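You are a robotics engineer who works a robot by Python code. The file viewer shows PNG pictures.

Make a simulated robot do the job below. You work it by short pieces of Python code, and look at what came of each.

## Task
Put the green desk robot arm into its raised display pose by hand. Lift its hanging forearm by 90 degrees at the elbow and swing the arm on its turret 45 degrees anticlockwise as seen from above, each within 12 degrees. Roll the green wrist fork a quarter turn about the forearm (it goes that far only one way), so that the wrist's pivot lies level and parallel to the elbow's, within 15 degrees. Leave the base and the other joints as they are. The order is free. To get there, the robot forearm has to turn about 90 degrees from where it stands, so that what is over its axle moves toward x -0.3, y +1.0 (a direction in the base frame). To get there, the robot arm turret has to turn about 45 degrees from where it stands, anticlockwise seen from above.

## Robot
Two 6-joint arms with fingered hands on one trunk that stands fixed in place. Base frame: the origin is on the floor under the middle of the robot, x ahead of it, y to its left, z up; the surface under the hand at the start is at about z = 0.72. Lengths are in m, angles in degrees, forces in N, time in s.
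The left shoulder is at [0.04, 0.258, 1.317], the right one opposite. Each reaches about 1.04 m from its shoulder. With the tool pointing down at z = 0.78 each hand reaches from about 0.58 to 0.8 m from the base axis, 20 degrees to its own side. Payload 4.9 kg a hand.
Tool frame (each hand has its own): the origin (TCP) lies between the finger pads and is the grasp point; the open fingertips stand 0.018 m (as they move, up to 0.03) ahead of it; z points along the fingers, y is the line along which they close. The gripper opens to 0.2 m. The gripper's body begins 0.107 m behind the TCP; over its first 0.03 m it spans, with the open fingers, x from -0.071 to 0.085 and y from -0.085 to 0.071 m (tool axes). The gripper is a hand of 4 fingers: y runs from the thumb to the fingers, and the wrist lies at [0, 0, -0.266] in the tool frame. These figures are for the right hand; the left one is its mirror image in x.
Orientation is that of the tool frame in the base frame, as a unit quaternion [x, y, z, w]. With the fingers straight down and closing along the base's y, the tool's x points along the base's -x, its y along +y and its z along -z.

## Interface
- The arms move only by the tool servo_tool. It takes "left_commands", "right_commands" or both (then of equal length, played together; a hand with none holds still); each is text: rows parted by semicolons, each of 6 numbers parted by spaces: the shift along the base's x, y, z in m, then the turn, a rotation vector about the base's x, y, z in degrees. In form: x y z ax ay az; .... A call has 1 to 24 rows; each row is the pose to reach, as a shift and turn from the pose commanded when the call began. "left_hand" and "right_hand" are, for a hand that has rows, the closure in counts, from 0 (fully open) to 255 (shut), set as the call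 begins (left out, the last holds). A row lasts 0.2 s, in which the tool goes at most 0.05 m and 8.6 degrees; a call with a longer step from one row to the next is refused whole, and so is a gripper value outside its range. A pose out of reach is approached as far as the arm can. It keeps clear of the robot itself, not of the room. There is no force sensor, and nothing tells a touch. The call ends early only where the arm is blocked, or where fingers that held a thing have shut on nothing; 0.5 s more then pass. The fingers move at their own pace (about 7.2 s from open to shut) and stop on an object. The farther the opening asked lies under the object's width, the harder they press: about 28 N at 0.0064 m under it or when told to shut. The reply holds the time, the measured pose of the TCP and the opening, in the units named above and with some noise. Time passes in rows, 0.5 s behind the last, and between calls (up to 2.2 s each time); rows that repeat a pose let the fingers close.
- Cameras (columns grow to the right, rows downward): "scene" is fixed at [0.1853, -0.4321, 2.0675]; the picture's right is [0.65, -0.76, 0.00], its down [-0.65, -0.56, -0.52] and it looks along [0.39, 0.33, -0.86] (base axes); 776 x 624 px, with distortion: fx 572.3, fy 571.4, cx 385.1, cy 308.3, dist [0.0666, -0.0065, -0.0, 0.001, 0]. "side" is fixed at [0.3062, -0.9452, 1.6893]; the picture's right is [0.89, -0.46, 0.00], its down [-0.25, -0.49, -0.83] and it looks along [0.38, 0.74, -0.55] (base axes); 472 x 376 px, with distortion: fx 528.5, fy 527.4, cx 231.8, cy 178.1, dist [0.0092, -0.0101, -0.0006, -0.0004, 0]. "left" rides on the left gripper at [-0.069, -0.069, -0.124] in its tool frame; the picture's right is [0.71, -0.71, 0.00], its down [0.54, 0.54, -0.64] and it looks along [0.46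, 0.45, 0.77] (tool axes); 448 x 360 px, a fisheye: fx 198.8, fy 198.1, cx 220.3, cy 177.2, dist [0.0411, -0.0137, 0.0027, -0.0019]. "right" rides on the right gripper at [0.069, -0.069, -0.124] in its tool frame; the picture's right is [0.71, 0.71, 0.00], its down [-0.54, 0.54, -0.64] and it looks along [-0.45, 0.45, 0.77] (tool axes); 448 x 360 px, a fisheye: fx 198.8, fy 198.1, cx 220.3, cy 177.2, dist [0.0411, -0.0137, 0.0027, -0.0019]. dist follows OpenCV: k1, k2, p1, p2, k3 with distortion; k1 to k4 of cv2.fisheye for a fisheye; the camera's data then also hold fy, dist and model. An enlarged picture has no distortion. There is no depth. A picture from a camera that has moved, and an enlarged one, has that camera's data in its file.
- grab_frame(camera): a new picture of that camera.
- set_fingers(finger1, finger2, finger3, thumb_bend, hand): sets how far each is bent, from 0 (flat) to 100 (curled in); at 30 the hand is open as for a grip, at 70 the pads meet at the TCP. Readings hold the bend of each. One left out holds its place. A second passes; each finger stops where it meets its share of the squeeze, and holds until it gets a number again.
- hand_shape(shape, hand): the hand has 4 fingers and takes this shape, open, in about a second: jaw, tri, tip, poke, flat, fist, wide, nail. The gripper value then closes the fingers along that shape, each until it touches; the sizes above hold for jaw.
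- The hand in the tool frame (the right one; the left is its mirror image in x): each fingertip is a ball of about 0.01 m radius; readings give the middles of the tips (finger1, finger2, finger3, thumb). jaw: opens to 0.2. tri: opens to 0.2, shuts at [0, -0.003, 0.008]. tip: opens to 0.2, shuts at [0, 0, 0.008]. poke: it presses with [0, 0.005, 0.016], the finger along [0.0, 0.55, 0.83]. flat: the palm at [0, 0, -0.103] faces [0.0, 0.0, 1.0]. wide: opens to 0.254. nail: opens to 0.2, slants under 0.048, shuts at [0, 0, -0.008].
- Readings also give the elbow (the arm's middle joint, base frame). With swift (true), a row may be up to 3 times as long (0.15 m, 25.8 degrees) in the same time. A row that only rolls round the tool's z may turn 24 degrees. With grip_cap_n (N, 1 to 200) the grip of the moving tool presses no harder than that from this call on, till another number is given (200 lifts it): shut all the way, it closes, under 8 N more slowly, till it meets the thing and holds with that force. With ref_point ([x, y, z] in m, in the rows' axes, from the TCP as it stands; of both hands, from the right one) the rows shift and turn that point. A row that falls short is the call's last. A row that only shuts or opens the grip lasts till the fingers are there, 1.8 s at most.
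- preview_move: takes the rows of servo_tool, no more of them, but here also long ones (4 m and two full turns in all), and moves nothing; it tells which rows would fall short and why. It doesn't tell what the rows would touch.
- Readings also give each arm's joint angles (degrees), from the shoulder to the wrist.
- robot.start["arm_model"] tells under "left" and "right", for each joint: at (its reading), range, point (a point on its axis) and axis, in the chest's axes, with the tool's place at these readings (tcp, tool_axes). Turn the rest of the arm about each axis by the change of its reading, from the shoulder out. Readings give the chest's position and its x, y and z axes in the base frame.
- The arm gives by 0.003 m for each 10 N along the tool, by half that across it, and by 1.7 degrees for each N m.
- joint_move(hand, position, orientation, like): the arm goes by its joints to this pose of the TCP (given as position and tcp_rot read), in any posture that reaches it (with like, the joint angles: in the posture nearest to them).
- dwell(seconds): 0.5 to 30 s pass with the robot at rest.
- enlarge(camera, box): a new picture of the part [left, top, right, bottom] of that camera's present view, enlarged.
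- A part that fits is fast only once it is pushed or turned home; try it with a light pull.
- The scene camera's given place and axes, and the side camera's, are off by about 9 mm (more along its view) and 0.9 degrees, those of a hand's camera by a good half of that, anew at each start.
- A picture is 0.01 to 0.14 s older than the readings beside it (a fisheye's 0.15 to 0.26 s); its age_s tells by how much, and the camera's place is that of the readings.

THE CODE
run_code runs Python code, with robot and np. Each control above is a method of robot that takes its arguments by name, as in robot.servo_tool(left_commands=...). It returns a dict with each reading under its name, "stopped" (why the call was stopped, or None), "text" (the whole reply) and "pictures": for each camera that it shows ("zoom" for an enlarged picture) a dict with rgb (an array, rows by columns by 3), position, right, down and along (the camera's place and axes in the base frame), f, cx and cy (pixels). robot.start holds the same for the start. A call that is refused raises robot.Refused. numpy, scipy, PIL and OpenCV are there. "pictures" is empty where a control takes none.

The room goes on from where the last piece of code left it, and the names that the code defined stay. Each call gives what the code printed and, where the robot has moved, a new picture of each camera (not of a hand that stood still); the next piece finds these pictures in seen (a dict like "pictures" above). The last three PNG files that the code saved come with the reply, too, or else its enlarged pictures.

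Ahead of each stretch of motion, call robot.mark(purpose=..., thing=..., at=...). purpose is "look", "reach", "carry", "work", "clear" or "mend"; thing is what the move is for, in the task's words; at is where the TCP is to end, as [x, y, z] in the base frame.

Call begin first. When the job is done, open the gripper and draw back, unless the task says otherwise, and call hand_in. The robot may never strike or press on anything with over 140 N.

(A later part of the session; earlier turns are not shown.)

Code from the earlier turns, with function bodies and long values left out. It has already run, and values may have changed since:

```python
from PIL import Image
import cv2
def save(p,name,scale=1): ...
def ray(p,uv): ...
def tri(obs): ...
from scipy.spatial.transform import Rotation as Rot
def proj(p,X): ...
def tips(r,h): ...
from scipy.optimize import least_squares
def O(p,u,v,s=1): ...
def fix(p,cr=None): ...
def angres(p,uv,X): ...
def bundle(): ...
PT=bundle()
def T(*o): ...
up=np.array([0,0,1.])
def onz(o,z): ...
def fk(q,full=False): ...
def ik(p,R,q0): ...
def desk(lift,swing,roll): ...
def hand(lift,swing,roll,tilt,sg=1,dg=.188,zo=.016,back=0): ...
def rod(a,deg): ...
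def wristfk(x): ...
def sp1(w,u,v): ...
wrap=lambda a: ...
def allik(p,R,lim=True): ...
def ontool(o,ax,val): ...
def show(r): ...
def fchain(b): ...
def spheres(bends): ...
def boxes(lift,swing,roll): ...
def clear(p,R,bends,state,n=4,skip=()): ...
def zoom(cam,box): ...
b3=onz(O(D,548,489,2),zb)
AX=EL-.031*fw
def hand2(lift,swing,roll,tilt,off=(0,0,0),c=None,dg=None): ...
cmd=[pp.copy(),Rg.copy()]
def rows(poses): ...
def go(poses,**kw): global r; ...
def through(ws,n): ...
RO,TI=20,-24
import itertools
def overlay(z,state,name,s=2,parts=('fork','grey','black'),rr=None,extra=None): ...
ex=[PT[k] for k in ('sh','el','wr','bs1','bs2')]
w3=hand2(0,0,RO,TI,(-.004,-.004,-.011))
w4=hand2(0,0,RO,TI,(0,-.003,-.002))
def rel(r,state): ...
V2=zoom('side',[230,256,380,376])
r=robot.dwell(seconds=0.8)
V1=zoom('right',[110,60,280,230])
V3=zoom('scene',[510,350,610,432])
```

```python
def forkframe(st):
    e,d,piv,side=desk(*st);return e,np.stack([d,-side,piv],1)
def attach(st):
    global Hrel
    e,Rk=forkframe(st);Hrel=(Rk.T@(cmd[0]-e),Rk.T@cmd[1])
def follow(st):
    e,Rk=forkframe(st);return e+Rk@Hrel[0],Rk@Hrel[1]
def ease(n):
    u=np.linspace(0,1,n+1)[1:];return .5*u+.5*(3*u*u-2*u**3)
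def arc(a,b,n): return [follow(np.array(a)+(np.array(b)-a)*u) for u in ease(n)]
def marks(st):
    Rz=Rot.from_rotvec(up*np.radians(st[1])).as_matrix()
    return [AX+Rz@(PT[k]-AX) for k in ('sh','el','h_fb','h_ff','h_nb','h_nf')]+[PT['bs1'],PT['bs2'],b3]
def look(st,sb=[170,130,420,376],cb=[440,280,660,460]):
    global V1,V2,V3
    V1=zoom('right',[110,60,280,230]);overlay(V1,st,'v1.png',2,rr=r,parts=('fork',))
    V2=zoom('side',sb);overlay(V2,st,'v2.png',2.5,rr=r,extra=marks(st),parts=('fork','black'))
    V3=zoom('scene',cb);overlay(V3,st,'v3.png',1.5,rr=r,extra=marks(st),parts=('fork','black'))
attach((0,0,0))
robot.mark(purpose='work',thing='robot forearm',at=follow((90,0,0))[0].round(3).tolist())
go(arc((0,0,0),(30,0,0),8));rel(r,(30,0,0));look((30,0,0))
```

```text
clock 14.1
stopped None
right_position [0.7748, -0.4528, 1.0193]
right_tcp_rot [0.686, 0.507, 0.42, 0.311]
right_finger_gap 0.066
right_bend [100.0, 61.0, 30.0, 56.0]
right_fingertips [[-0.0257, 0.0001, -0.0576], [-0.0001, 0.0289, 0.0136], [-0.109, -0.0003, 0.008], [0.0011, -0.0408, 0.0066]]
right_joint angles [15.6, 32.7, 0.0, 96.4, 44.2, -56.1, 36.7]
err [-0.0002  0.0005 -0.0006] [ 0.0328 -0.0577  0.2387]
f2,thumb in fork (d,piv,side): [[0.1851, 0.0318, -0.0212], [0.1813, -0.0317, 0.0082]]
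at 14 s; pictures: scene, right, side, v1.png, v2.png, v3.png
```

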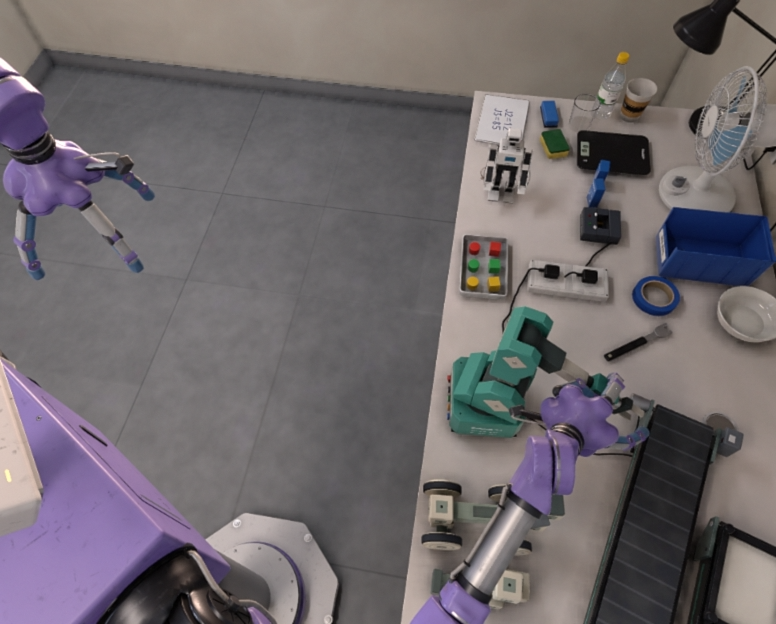

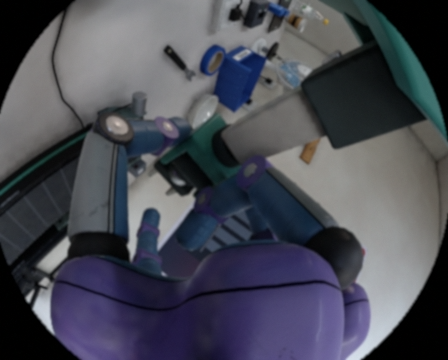

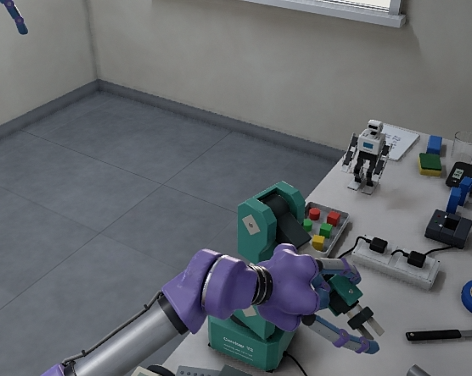

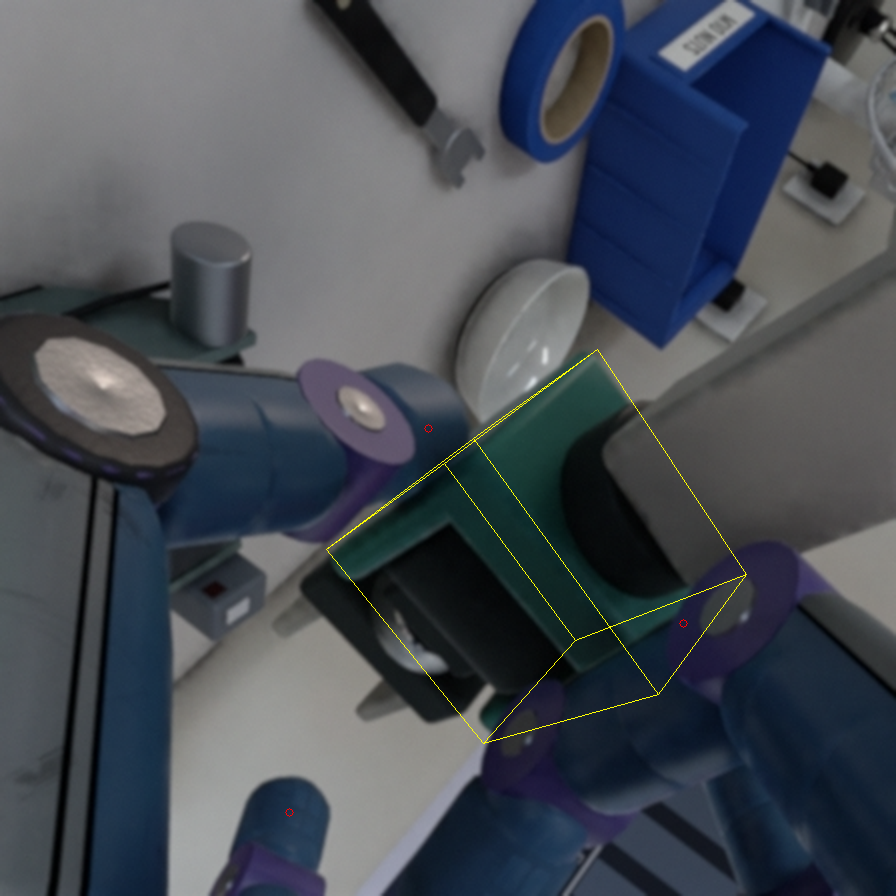

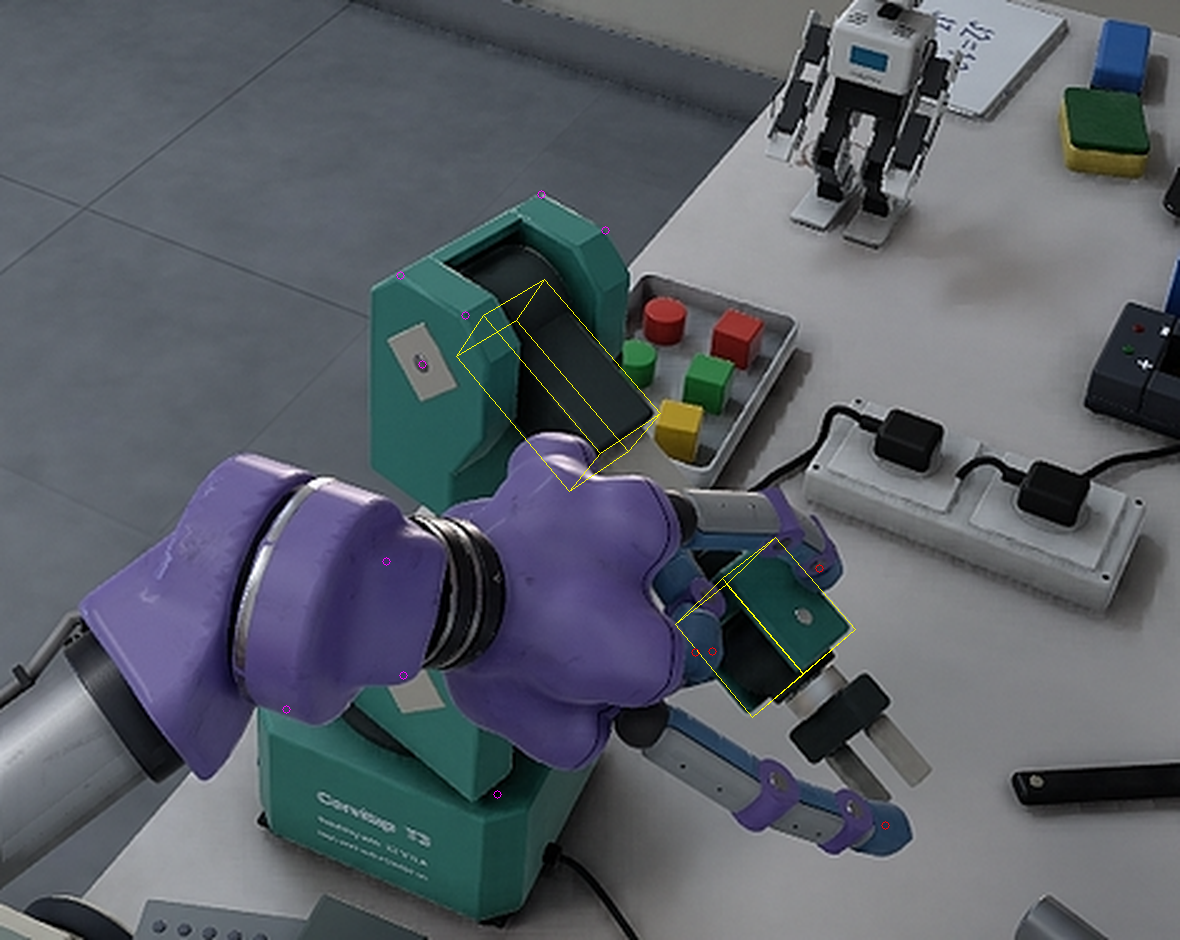

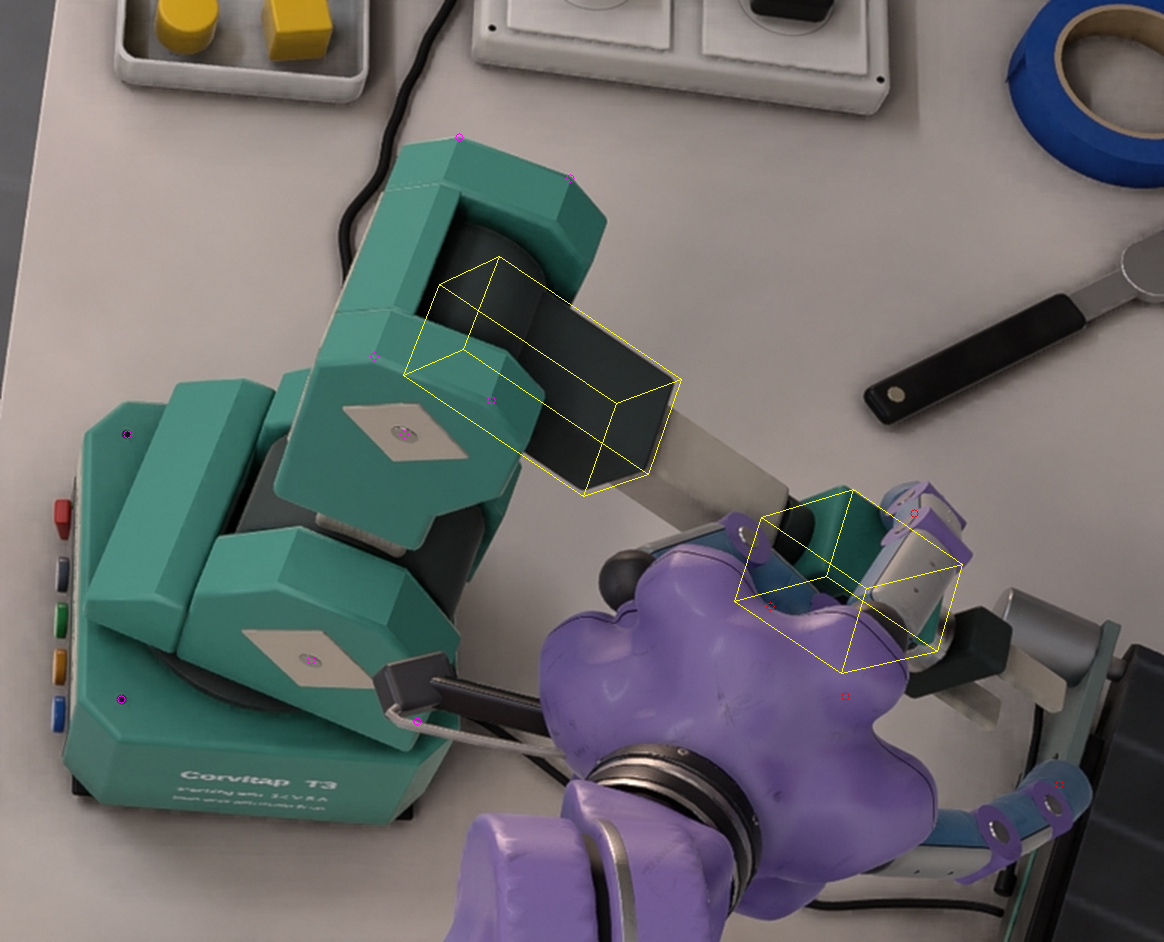

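```python
go(arc((30,0,0),(90,0,0),13));rel(r,(90,0,0));look((90,0,0))
```

```text
clock 17.2
stopped None
right_position [0.7686, -0.429, 1.1989]
right_tcp_rot [0.387, 0.6, 0.208, 0.668]
right_finger_gap 0.0659
right_bend [100.0, 61.0, 30.0, 56.0]
right_fingertips [[-0.0257, 0.0001, -0.0576], [-0.0001, 0.0289, 0.0136], [-0.109, -0.0003, 0.008], [0.0011, -0.0408, 0.0066]]
right_joint angles [17.3, 21.9, 0.0, 110.1, 2.0, -50.6, 3.0]
err [ 0.0002 -0.0002  0.0007] [-0.2596 -0.0675  0.2105]
f2,thumb in fork (d,piv,side): [[0.1858, 0.0331, -0.0214], [0.1823, -0.0304, 0.0079]]
at 17 s; pictures: scene, right, side, v1.png, v2.png, v3.png
```

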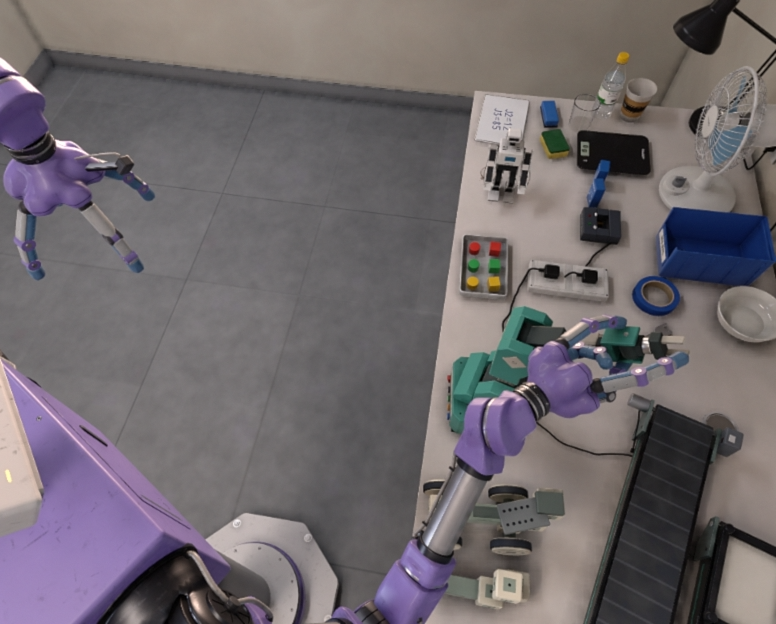

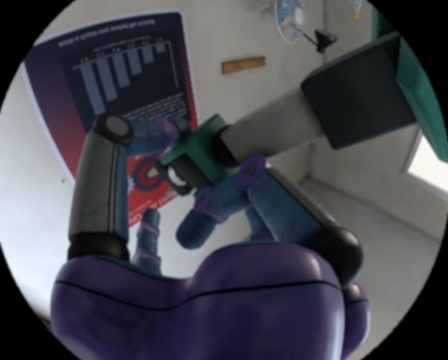

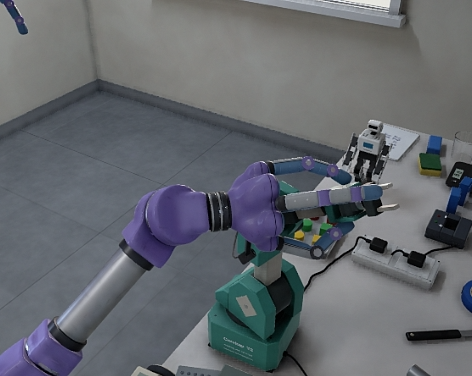

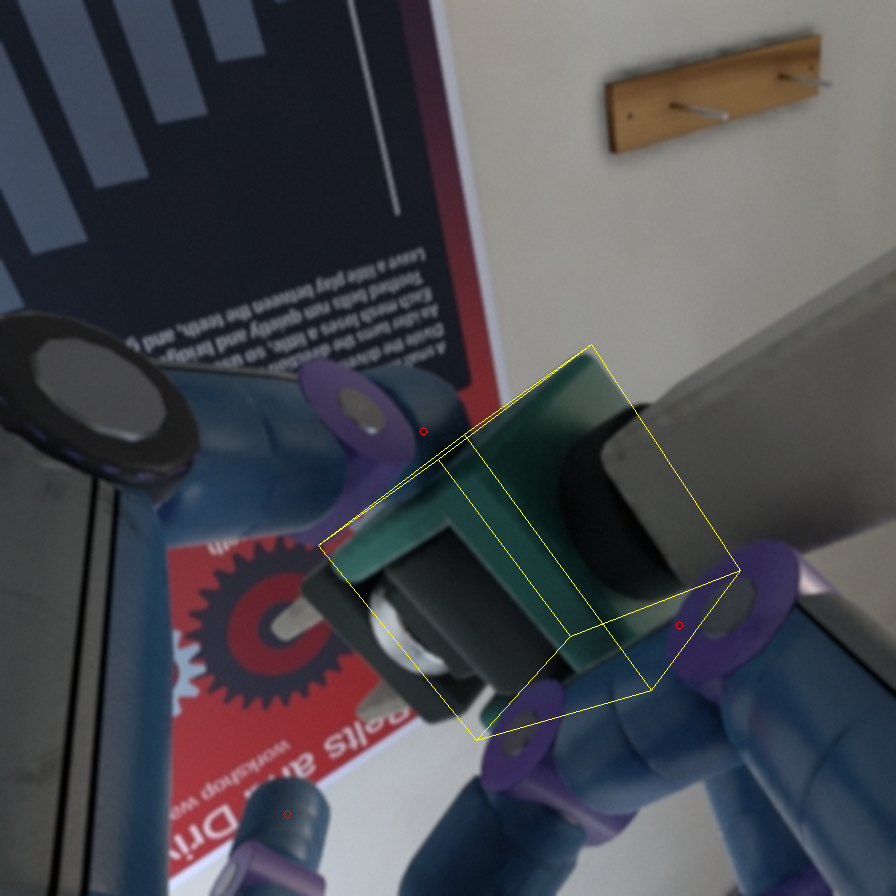

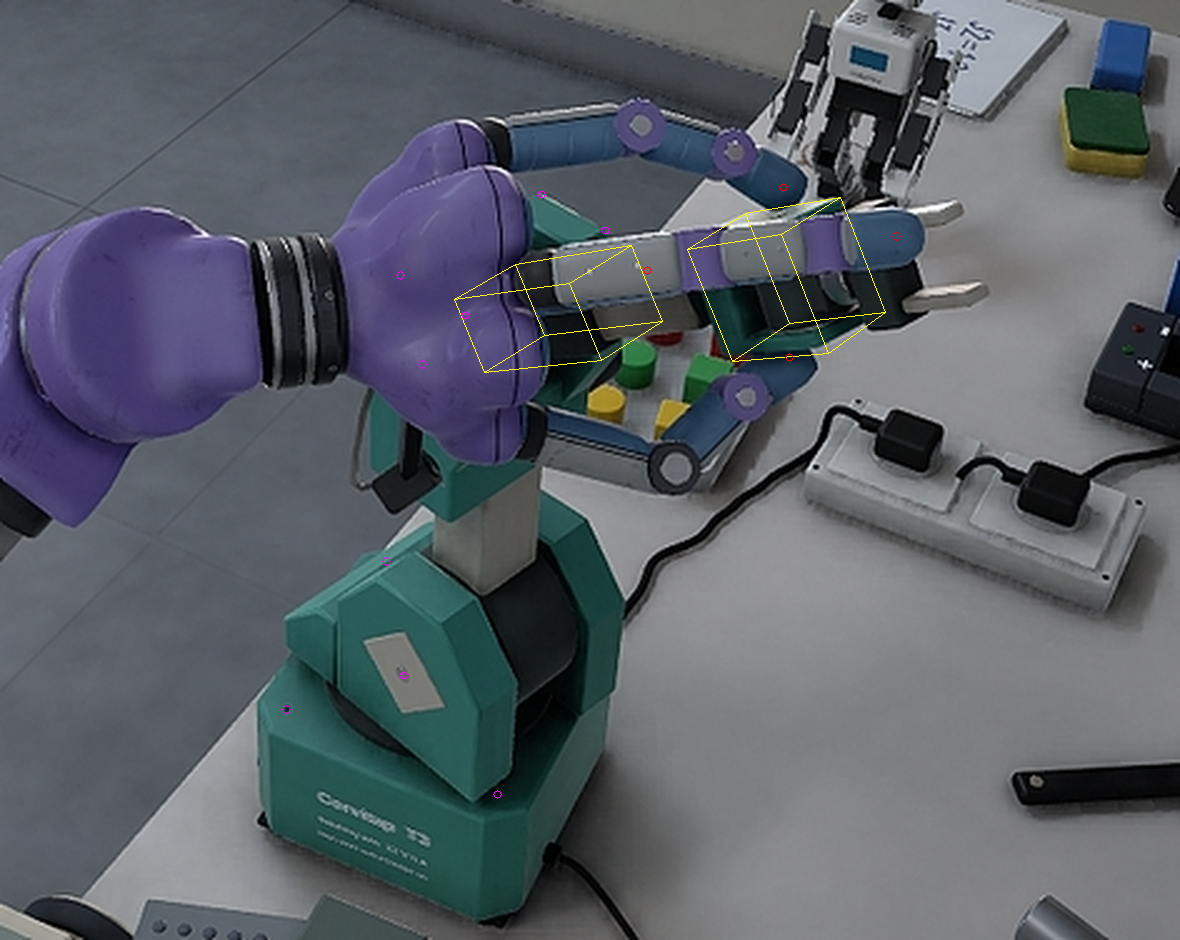

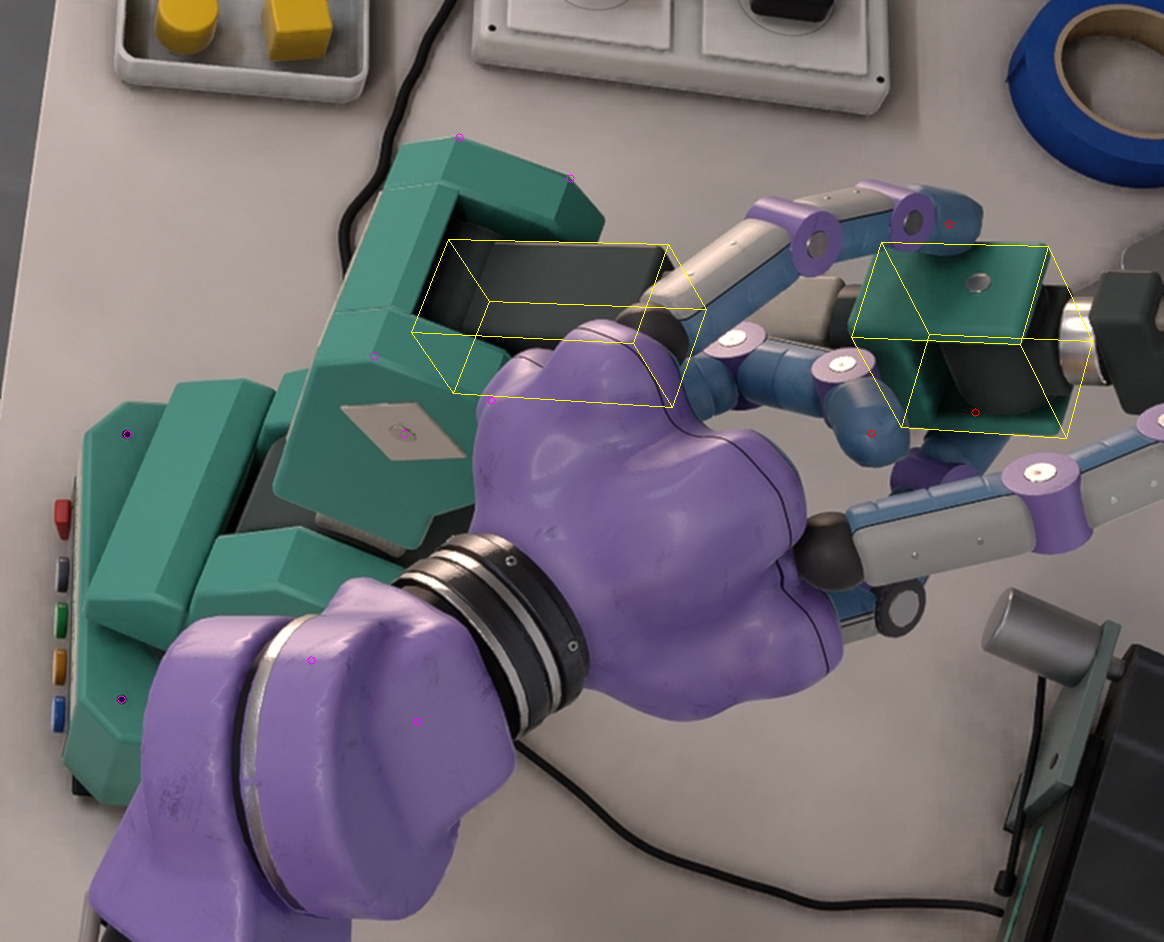

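```python
robot.mark(purpose='work',thing='robot arm turret',at=follow((90,45,0))[0].round(3).tolist())
go(arc((90,0,0),(90,12,0),4));rel(r,(90,12,0));look((90,12,0),cb=[440,260,700,470])
```

```text
clock 18.4
stopped None
right_position [0.8009, -0.415, 1.2002]
right_tcp_rot [0.322, 0.635, 0.279, 0.644]
right_finger_gap 0.0715
right_bend [100.0, 63.0, 30.0, 58.0]
right_fingertips [[-0.0257, 0.0001, -0.0576], [-0.0002, 0.0229, 0.0115], [-0.109, -0.0003, 0.008], [0.0004, -0.0449, 0.0105]]
right_joint angles [20.2, 27.0, 0.0, 103.9, 21.3, -40.4, -13.0]
err [-0.0012  0.0009  0.002 ] [-0.0664 -0.473   0.2676]
f2,thumb in fork (d,piv,side): [[0.1846, 0.0302, -0.0165], [0.184, -0.0335, 0.0068]]
at 18 s; pictures: scene, right, side, v1.png, v2.png, v3.png
```

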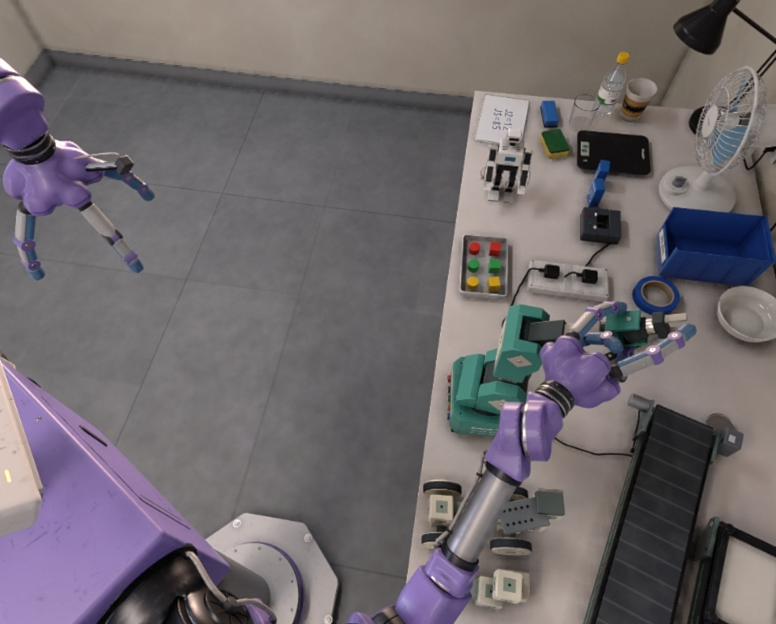

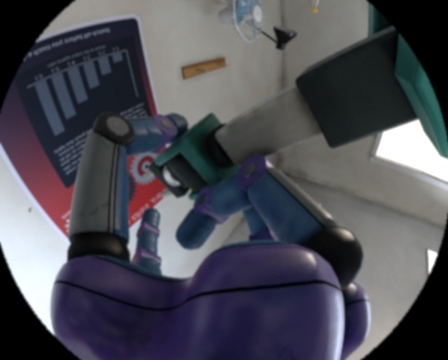

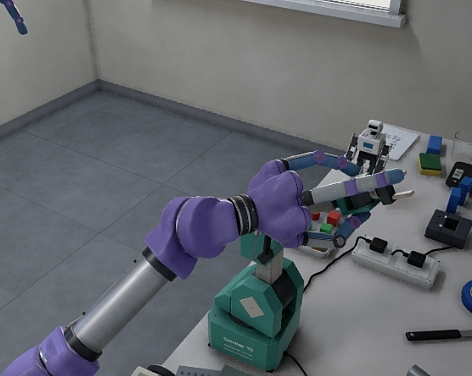

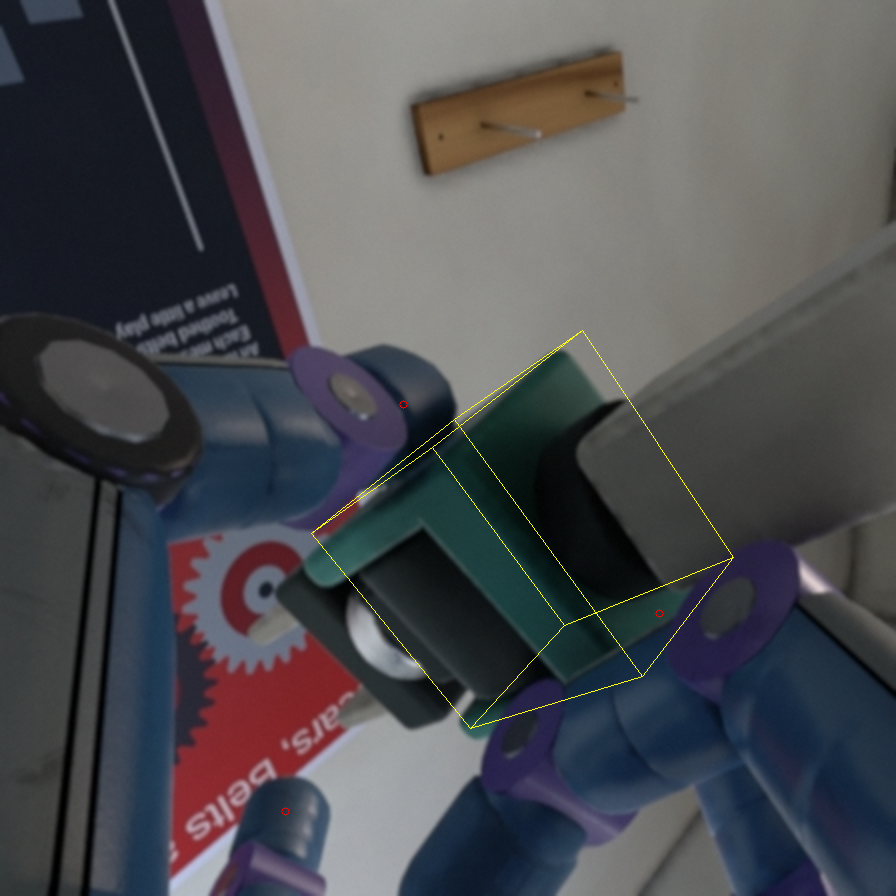

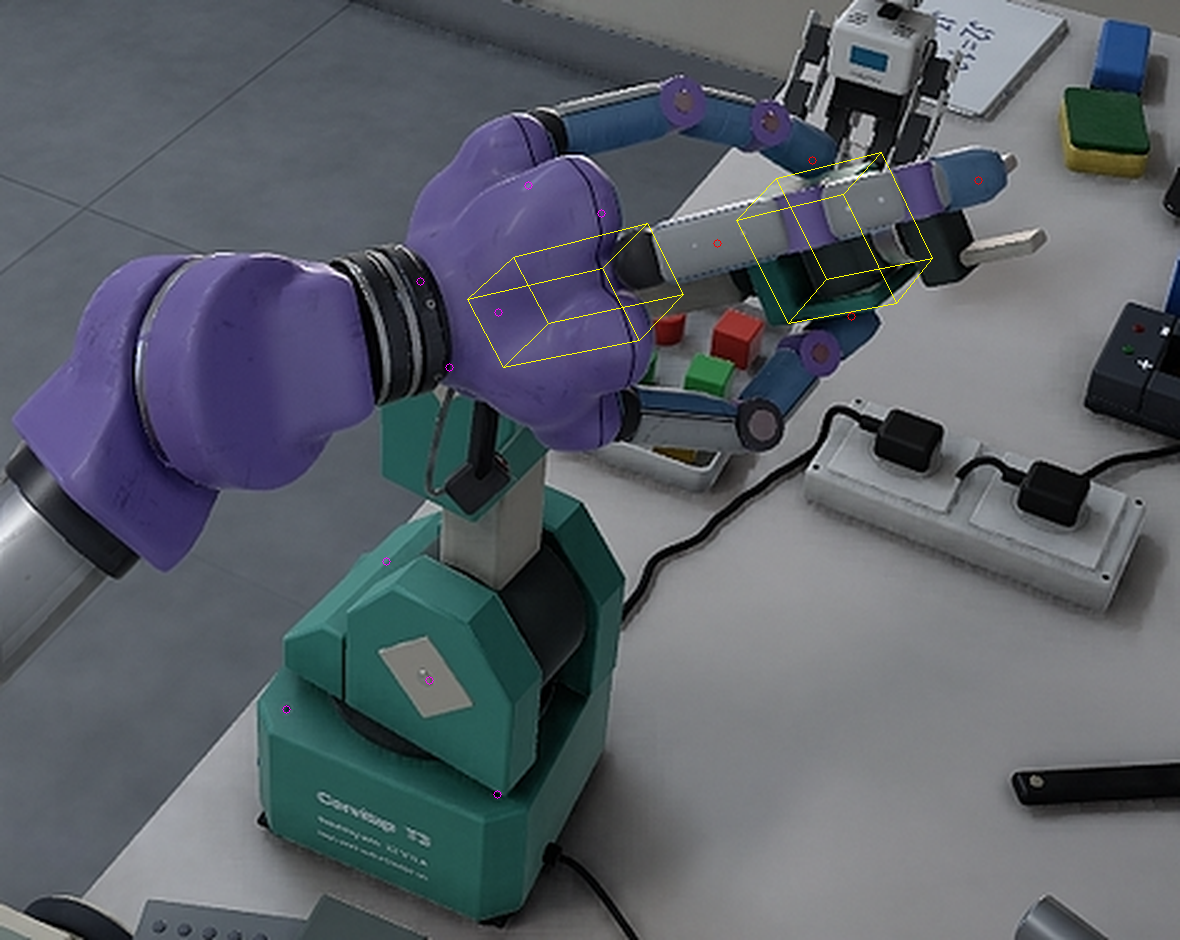

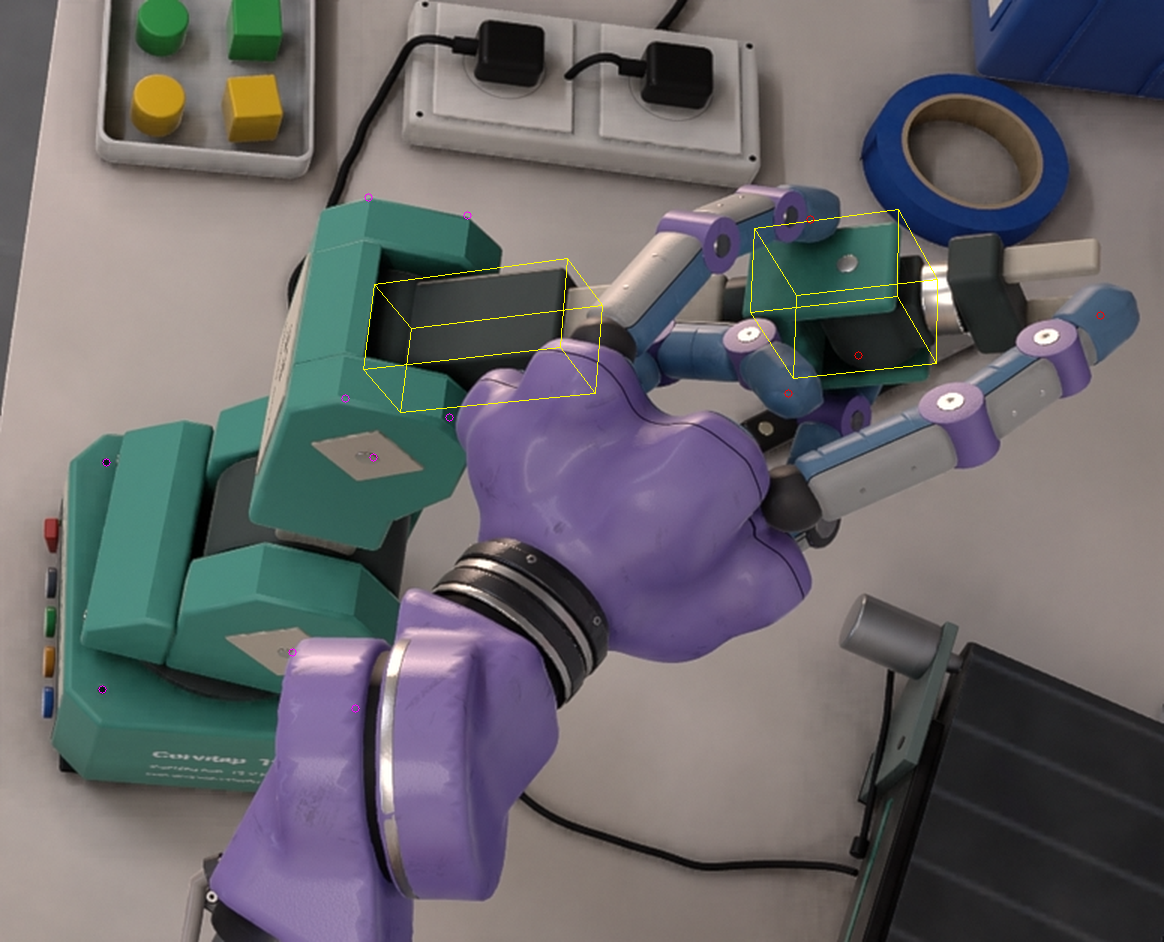

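```python
go(arc((90,12,0),(90,47,0),9));rel(r,(90,45,0));look((90,45,0),cb=[440,220,700,450])
```

```text
clock 20.7
stopped None
right_position [0.8746, -0.3441, 1.1982]
right_tcp_rot [0.118, 0.704, 0.459, 0.529]
right_finger_gap 0.0681
right_bend [100.0, 63.0, 30.0, 57.0]
right_fingertips [[-0.0257, 0.0001, -0.0576], [-0.0012, 0.0238, 0.0117], [-0.109, -0.0003, 0.008], [-0.0002, -0.0447, 0.0099]]
right_joint angles [38.7, 25.6, 0.0, 73.3, 98.1, -52.7, -80.3]
err [-0.0016 -0.001   0.    ] [ 0.205  -0.119   0.1621]
f2,thumb in fork (d,piv,side): [[0.1844, 0.0296, -0.0215], [0.1834, -0.035, 0.0015]]
at 21 s; pictures: scene, right, side, v1.png, v2.png, v3.png
```

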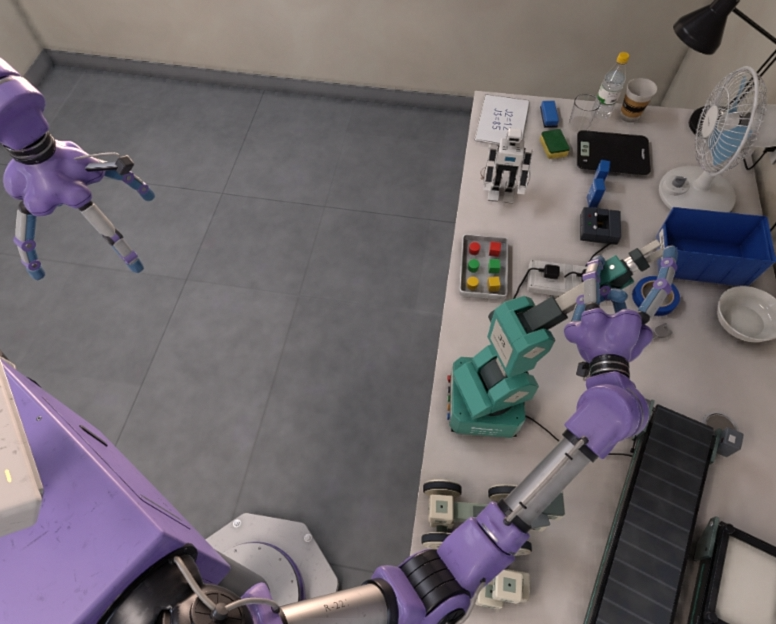

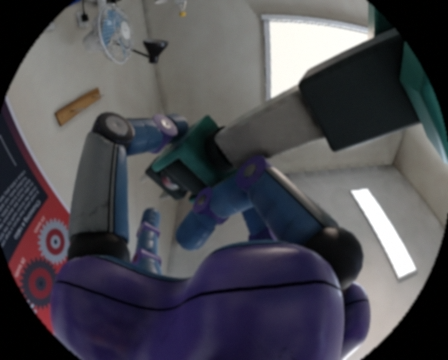

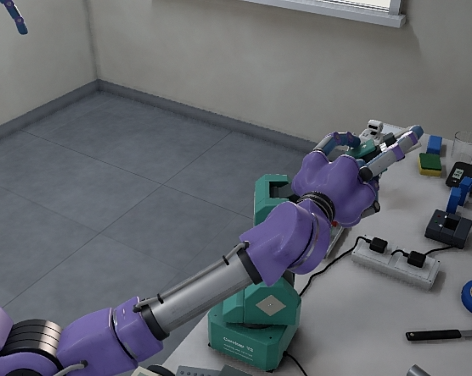

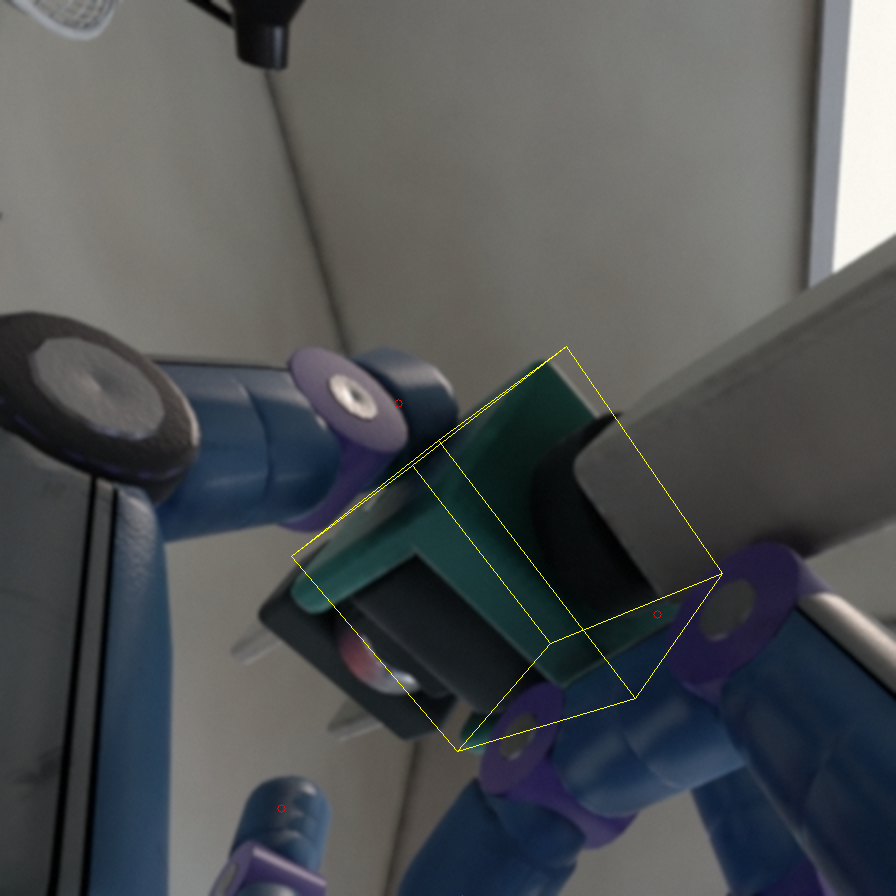

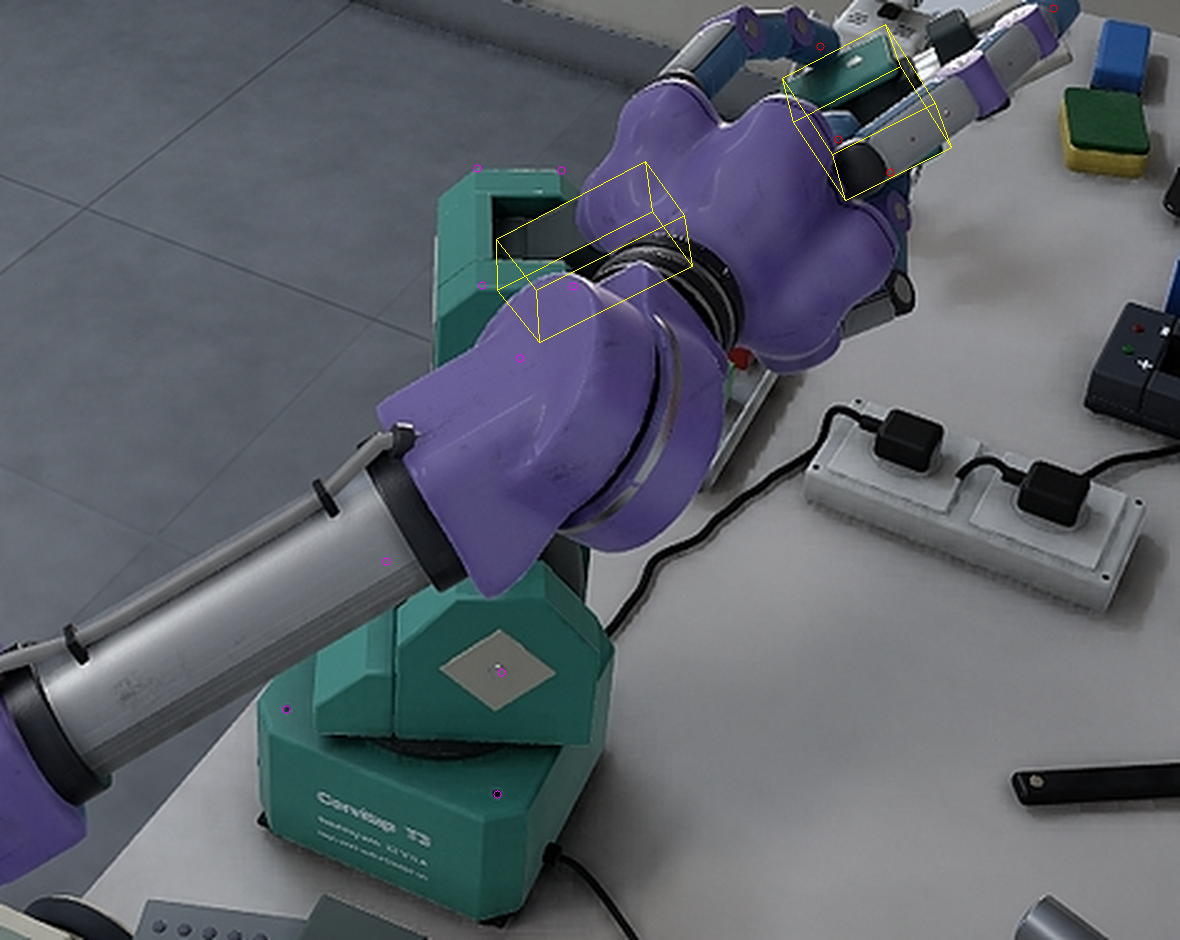

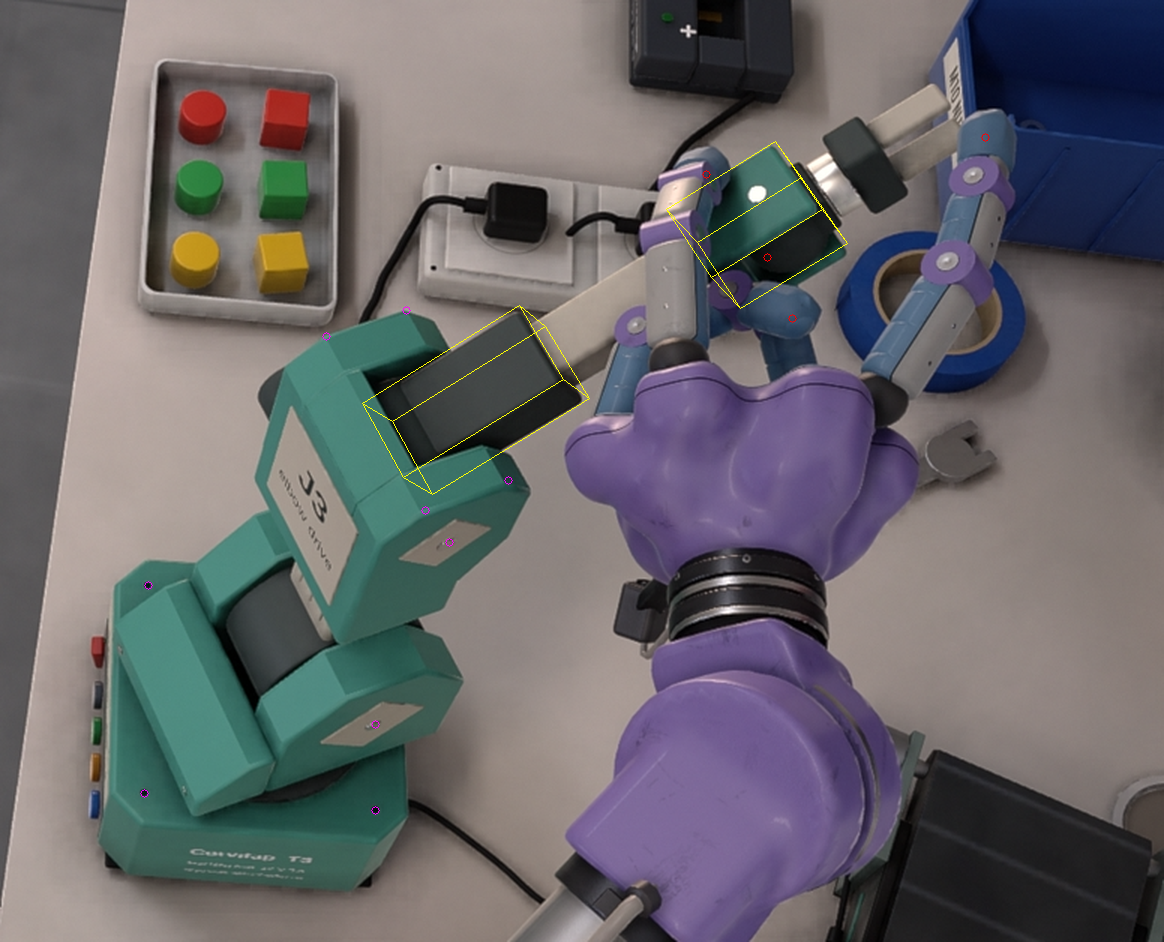

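```python
W1=zoom('scene',[575,225,685,314]);overlay(W1,(90,45,7),'w1.png',1.5,parts=('fork','tool'))
overlay(V1,(90,45,7),'w2.png',2,parts=('fork',))
W3=zoom('side',[325,110,435,198]);overlay(W3,(90,45,7),'w3.png',2,parts=('fork','tool'))
```

```text
at 21 s; pictures: w1.png, w2.png, w3.png
```

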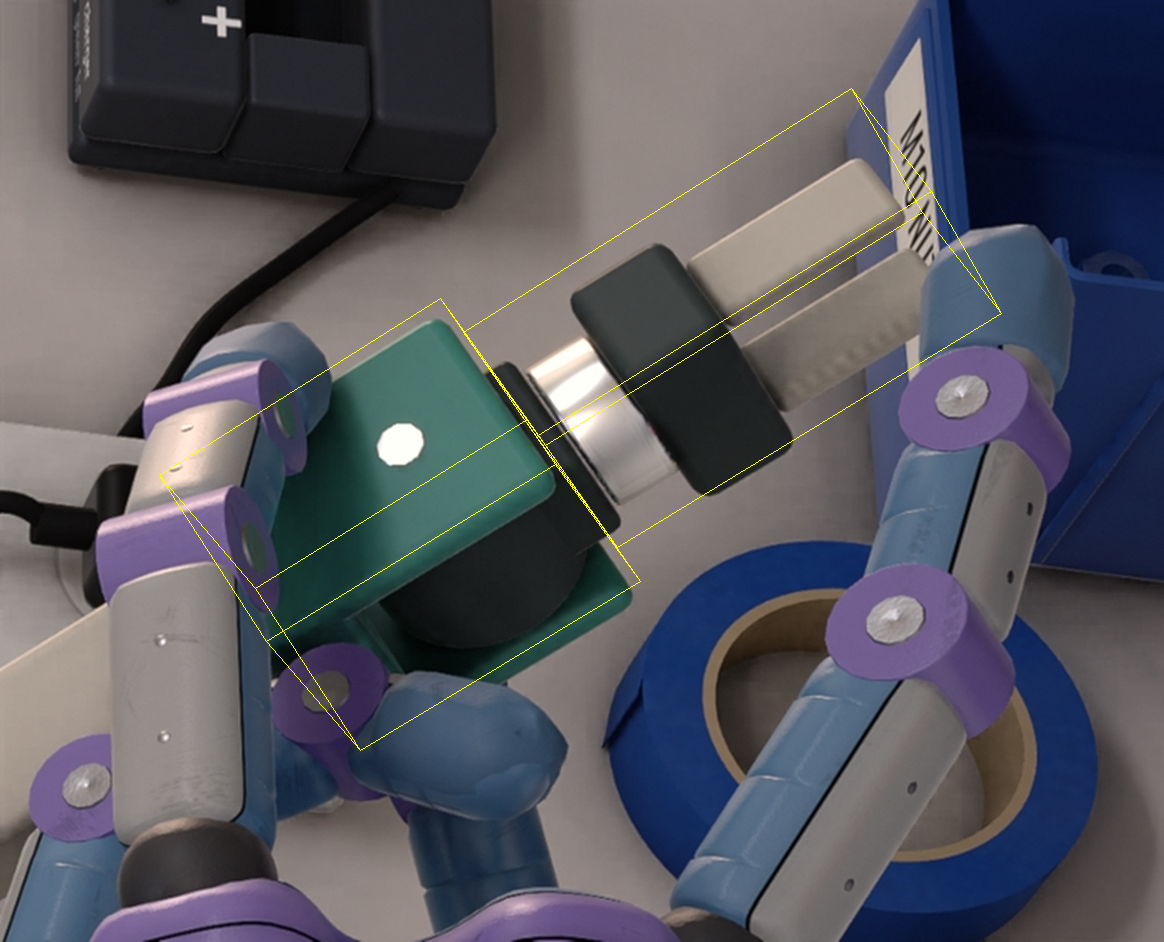

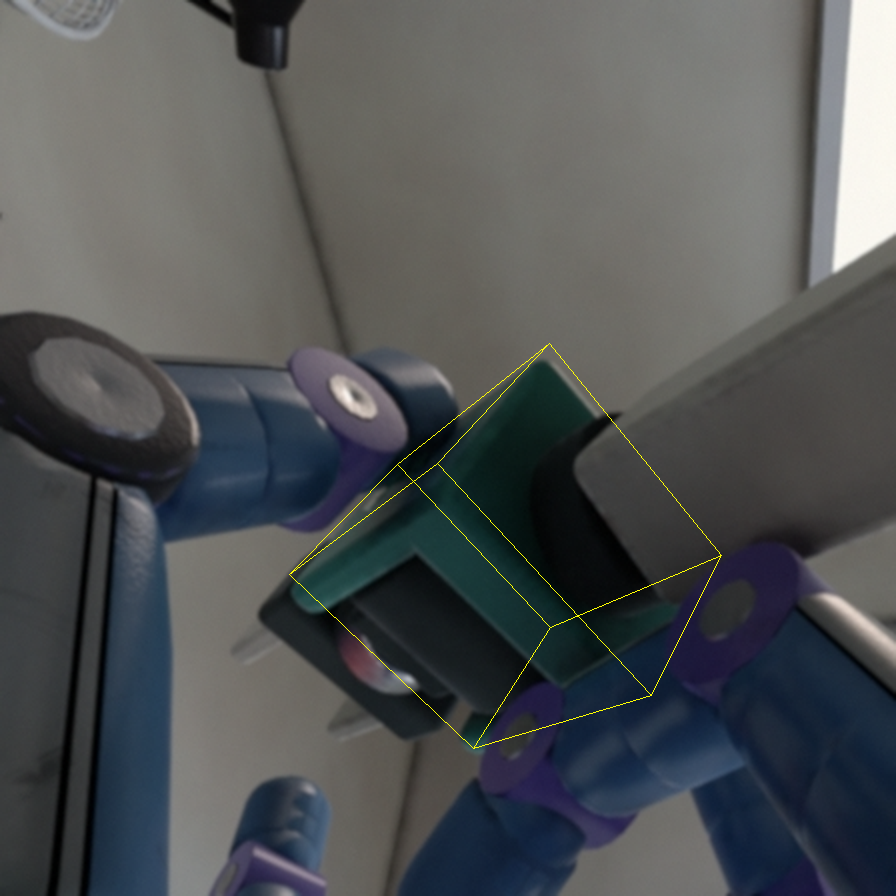

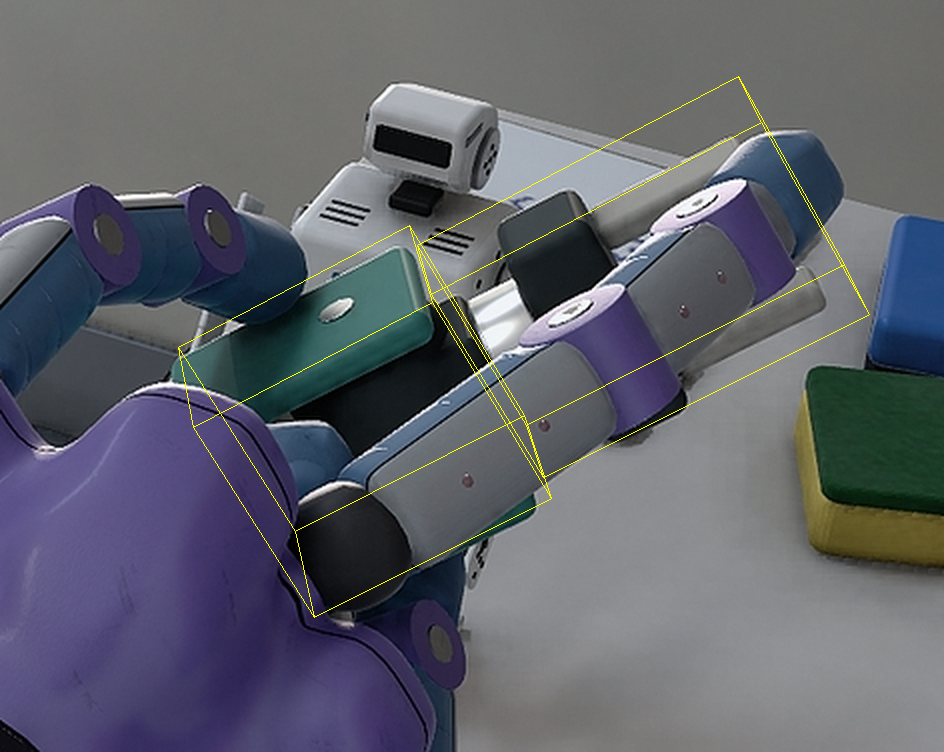

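```python
def fitstate(fe,x0):
    def f(x):
        e,Rk=forkframe(x);out=[]
        for loc,(p,uv) in fe:
            v,n=angres(fix(p),uv,e+Rk@np.array(loc));out+=list(v*n)
        return np.array(out)
    s=least_squares(f,x0);print('state',s.x.round(1),'rms',np.sqrt(np.mean(s.fun**2)*3).round(4));return s.x
PIN=(.1975,0,.0257)
st=fitstate([(PIN,O(W1,400,444,1.5)),(PIN,O(W3,336,309,2)),((.214,.018,.0245),O(W1,437,318,1.5)),((.214,.018,.0245),O(W3,405,247,2)),((.214,-.018,.0245),O(W1,552,484,1.5)),((.214,-.018,.0245),O(W3,432,318,2)),((.214,-.018,-.0245),O(W1,632,602,1.5)),((.214,-.018,-.0245),O(W3,536,510,2))],[90,45,5])
rel(r,st);attach(st)
robot.mark(purpose='work',thing='green wrist fork',at=follow((st[0],st[1],90))[0].round(3).tolist())
s1=np.array([st[0]+.3,st[1],24.])
go(arc(st,s1,5));rel(r,s1);look(s1,sb=[230,90,450,266],cb=[470,215,690,395])
```

```text
state [90.  44.1  8. ] rms 0.0017
f2,thumb in fork (d,piv,side): [[0.1841, 0.0328, -0.0197], [0.1834, -0.0345, -0.0065]]
clock 22.2
stopped None
right_position [0.8779, -0.3407, 1.1969]
right_tcp_rot [0.143, 0.763, 0.337, 0.532]
right_finger_gap 0.0685
right_bend [100.0, 63.0, 30.0, 57.0]
right_fingertips [[-0.0257, 0.0001, -0.0576], [-0.0012, 0.0232, 0.0127], [-0.109, -0.0003, 0.008], [0.0, -0.0445, 0.0082]]
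right_joint angles [39.0, 22.9, 0.0, 81.9, 69.6, -58.1, -60.0]
err [-0.0003  0.0009  0.0002] [ 0.0851 -0.1807  0.5779]
f2,thumb in fork (d,piv,side): [[0.1845, 0.0326, -0.0225], [0.183, -0.0335, -0.0072]]
at 23 s; pictures: scene, right, side, v1.png, v2.png, v3.png
```

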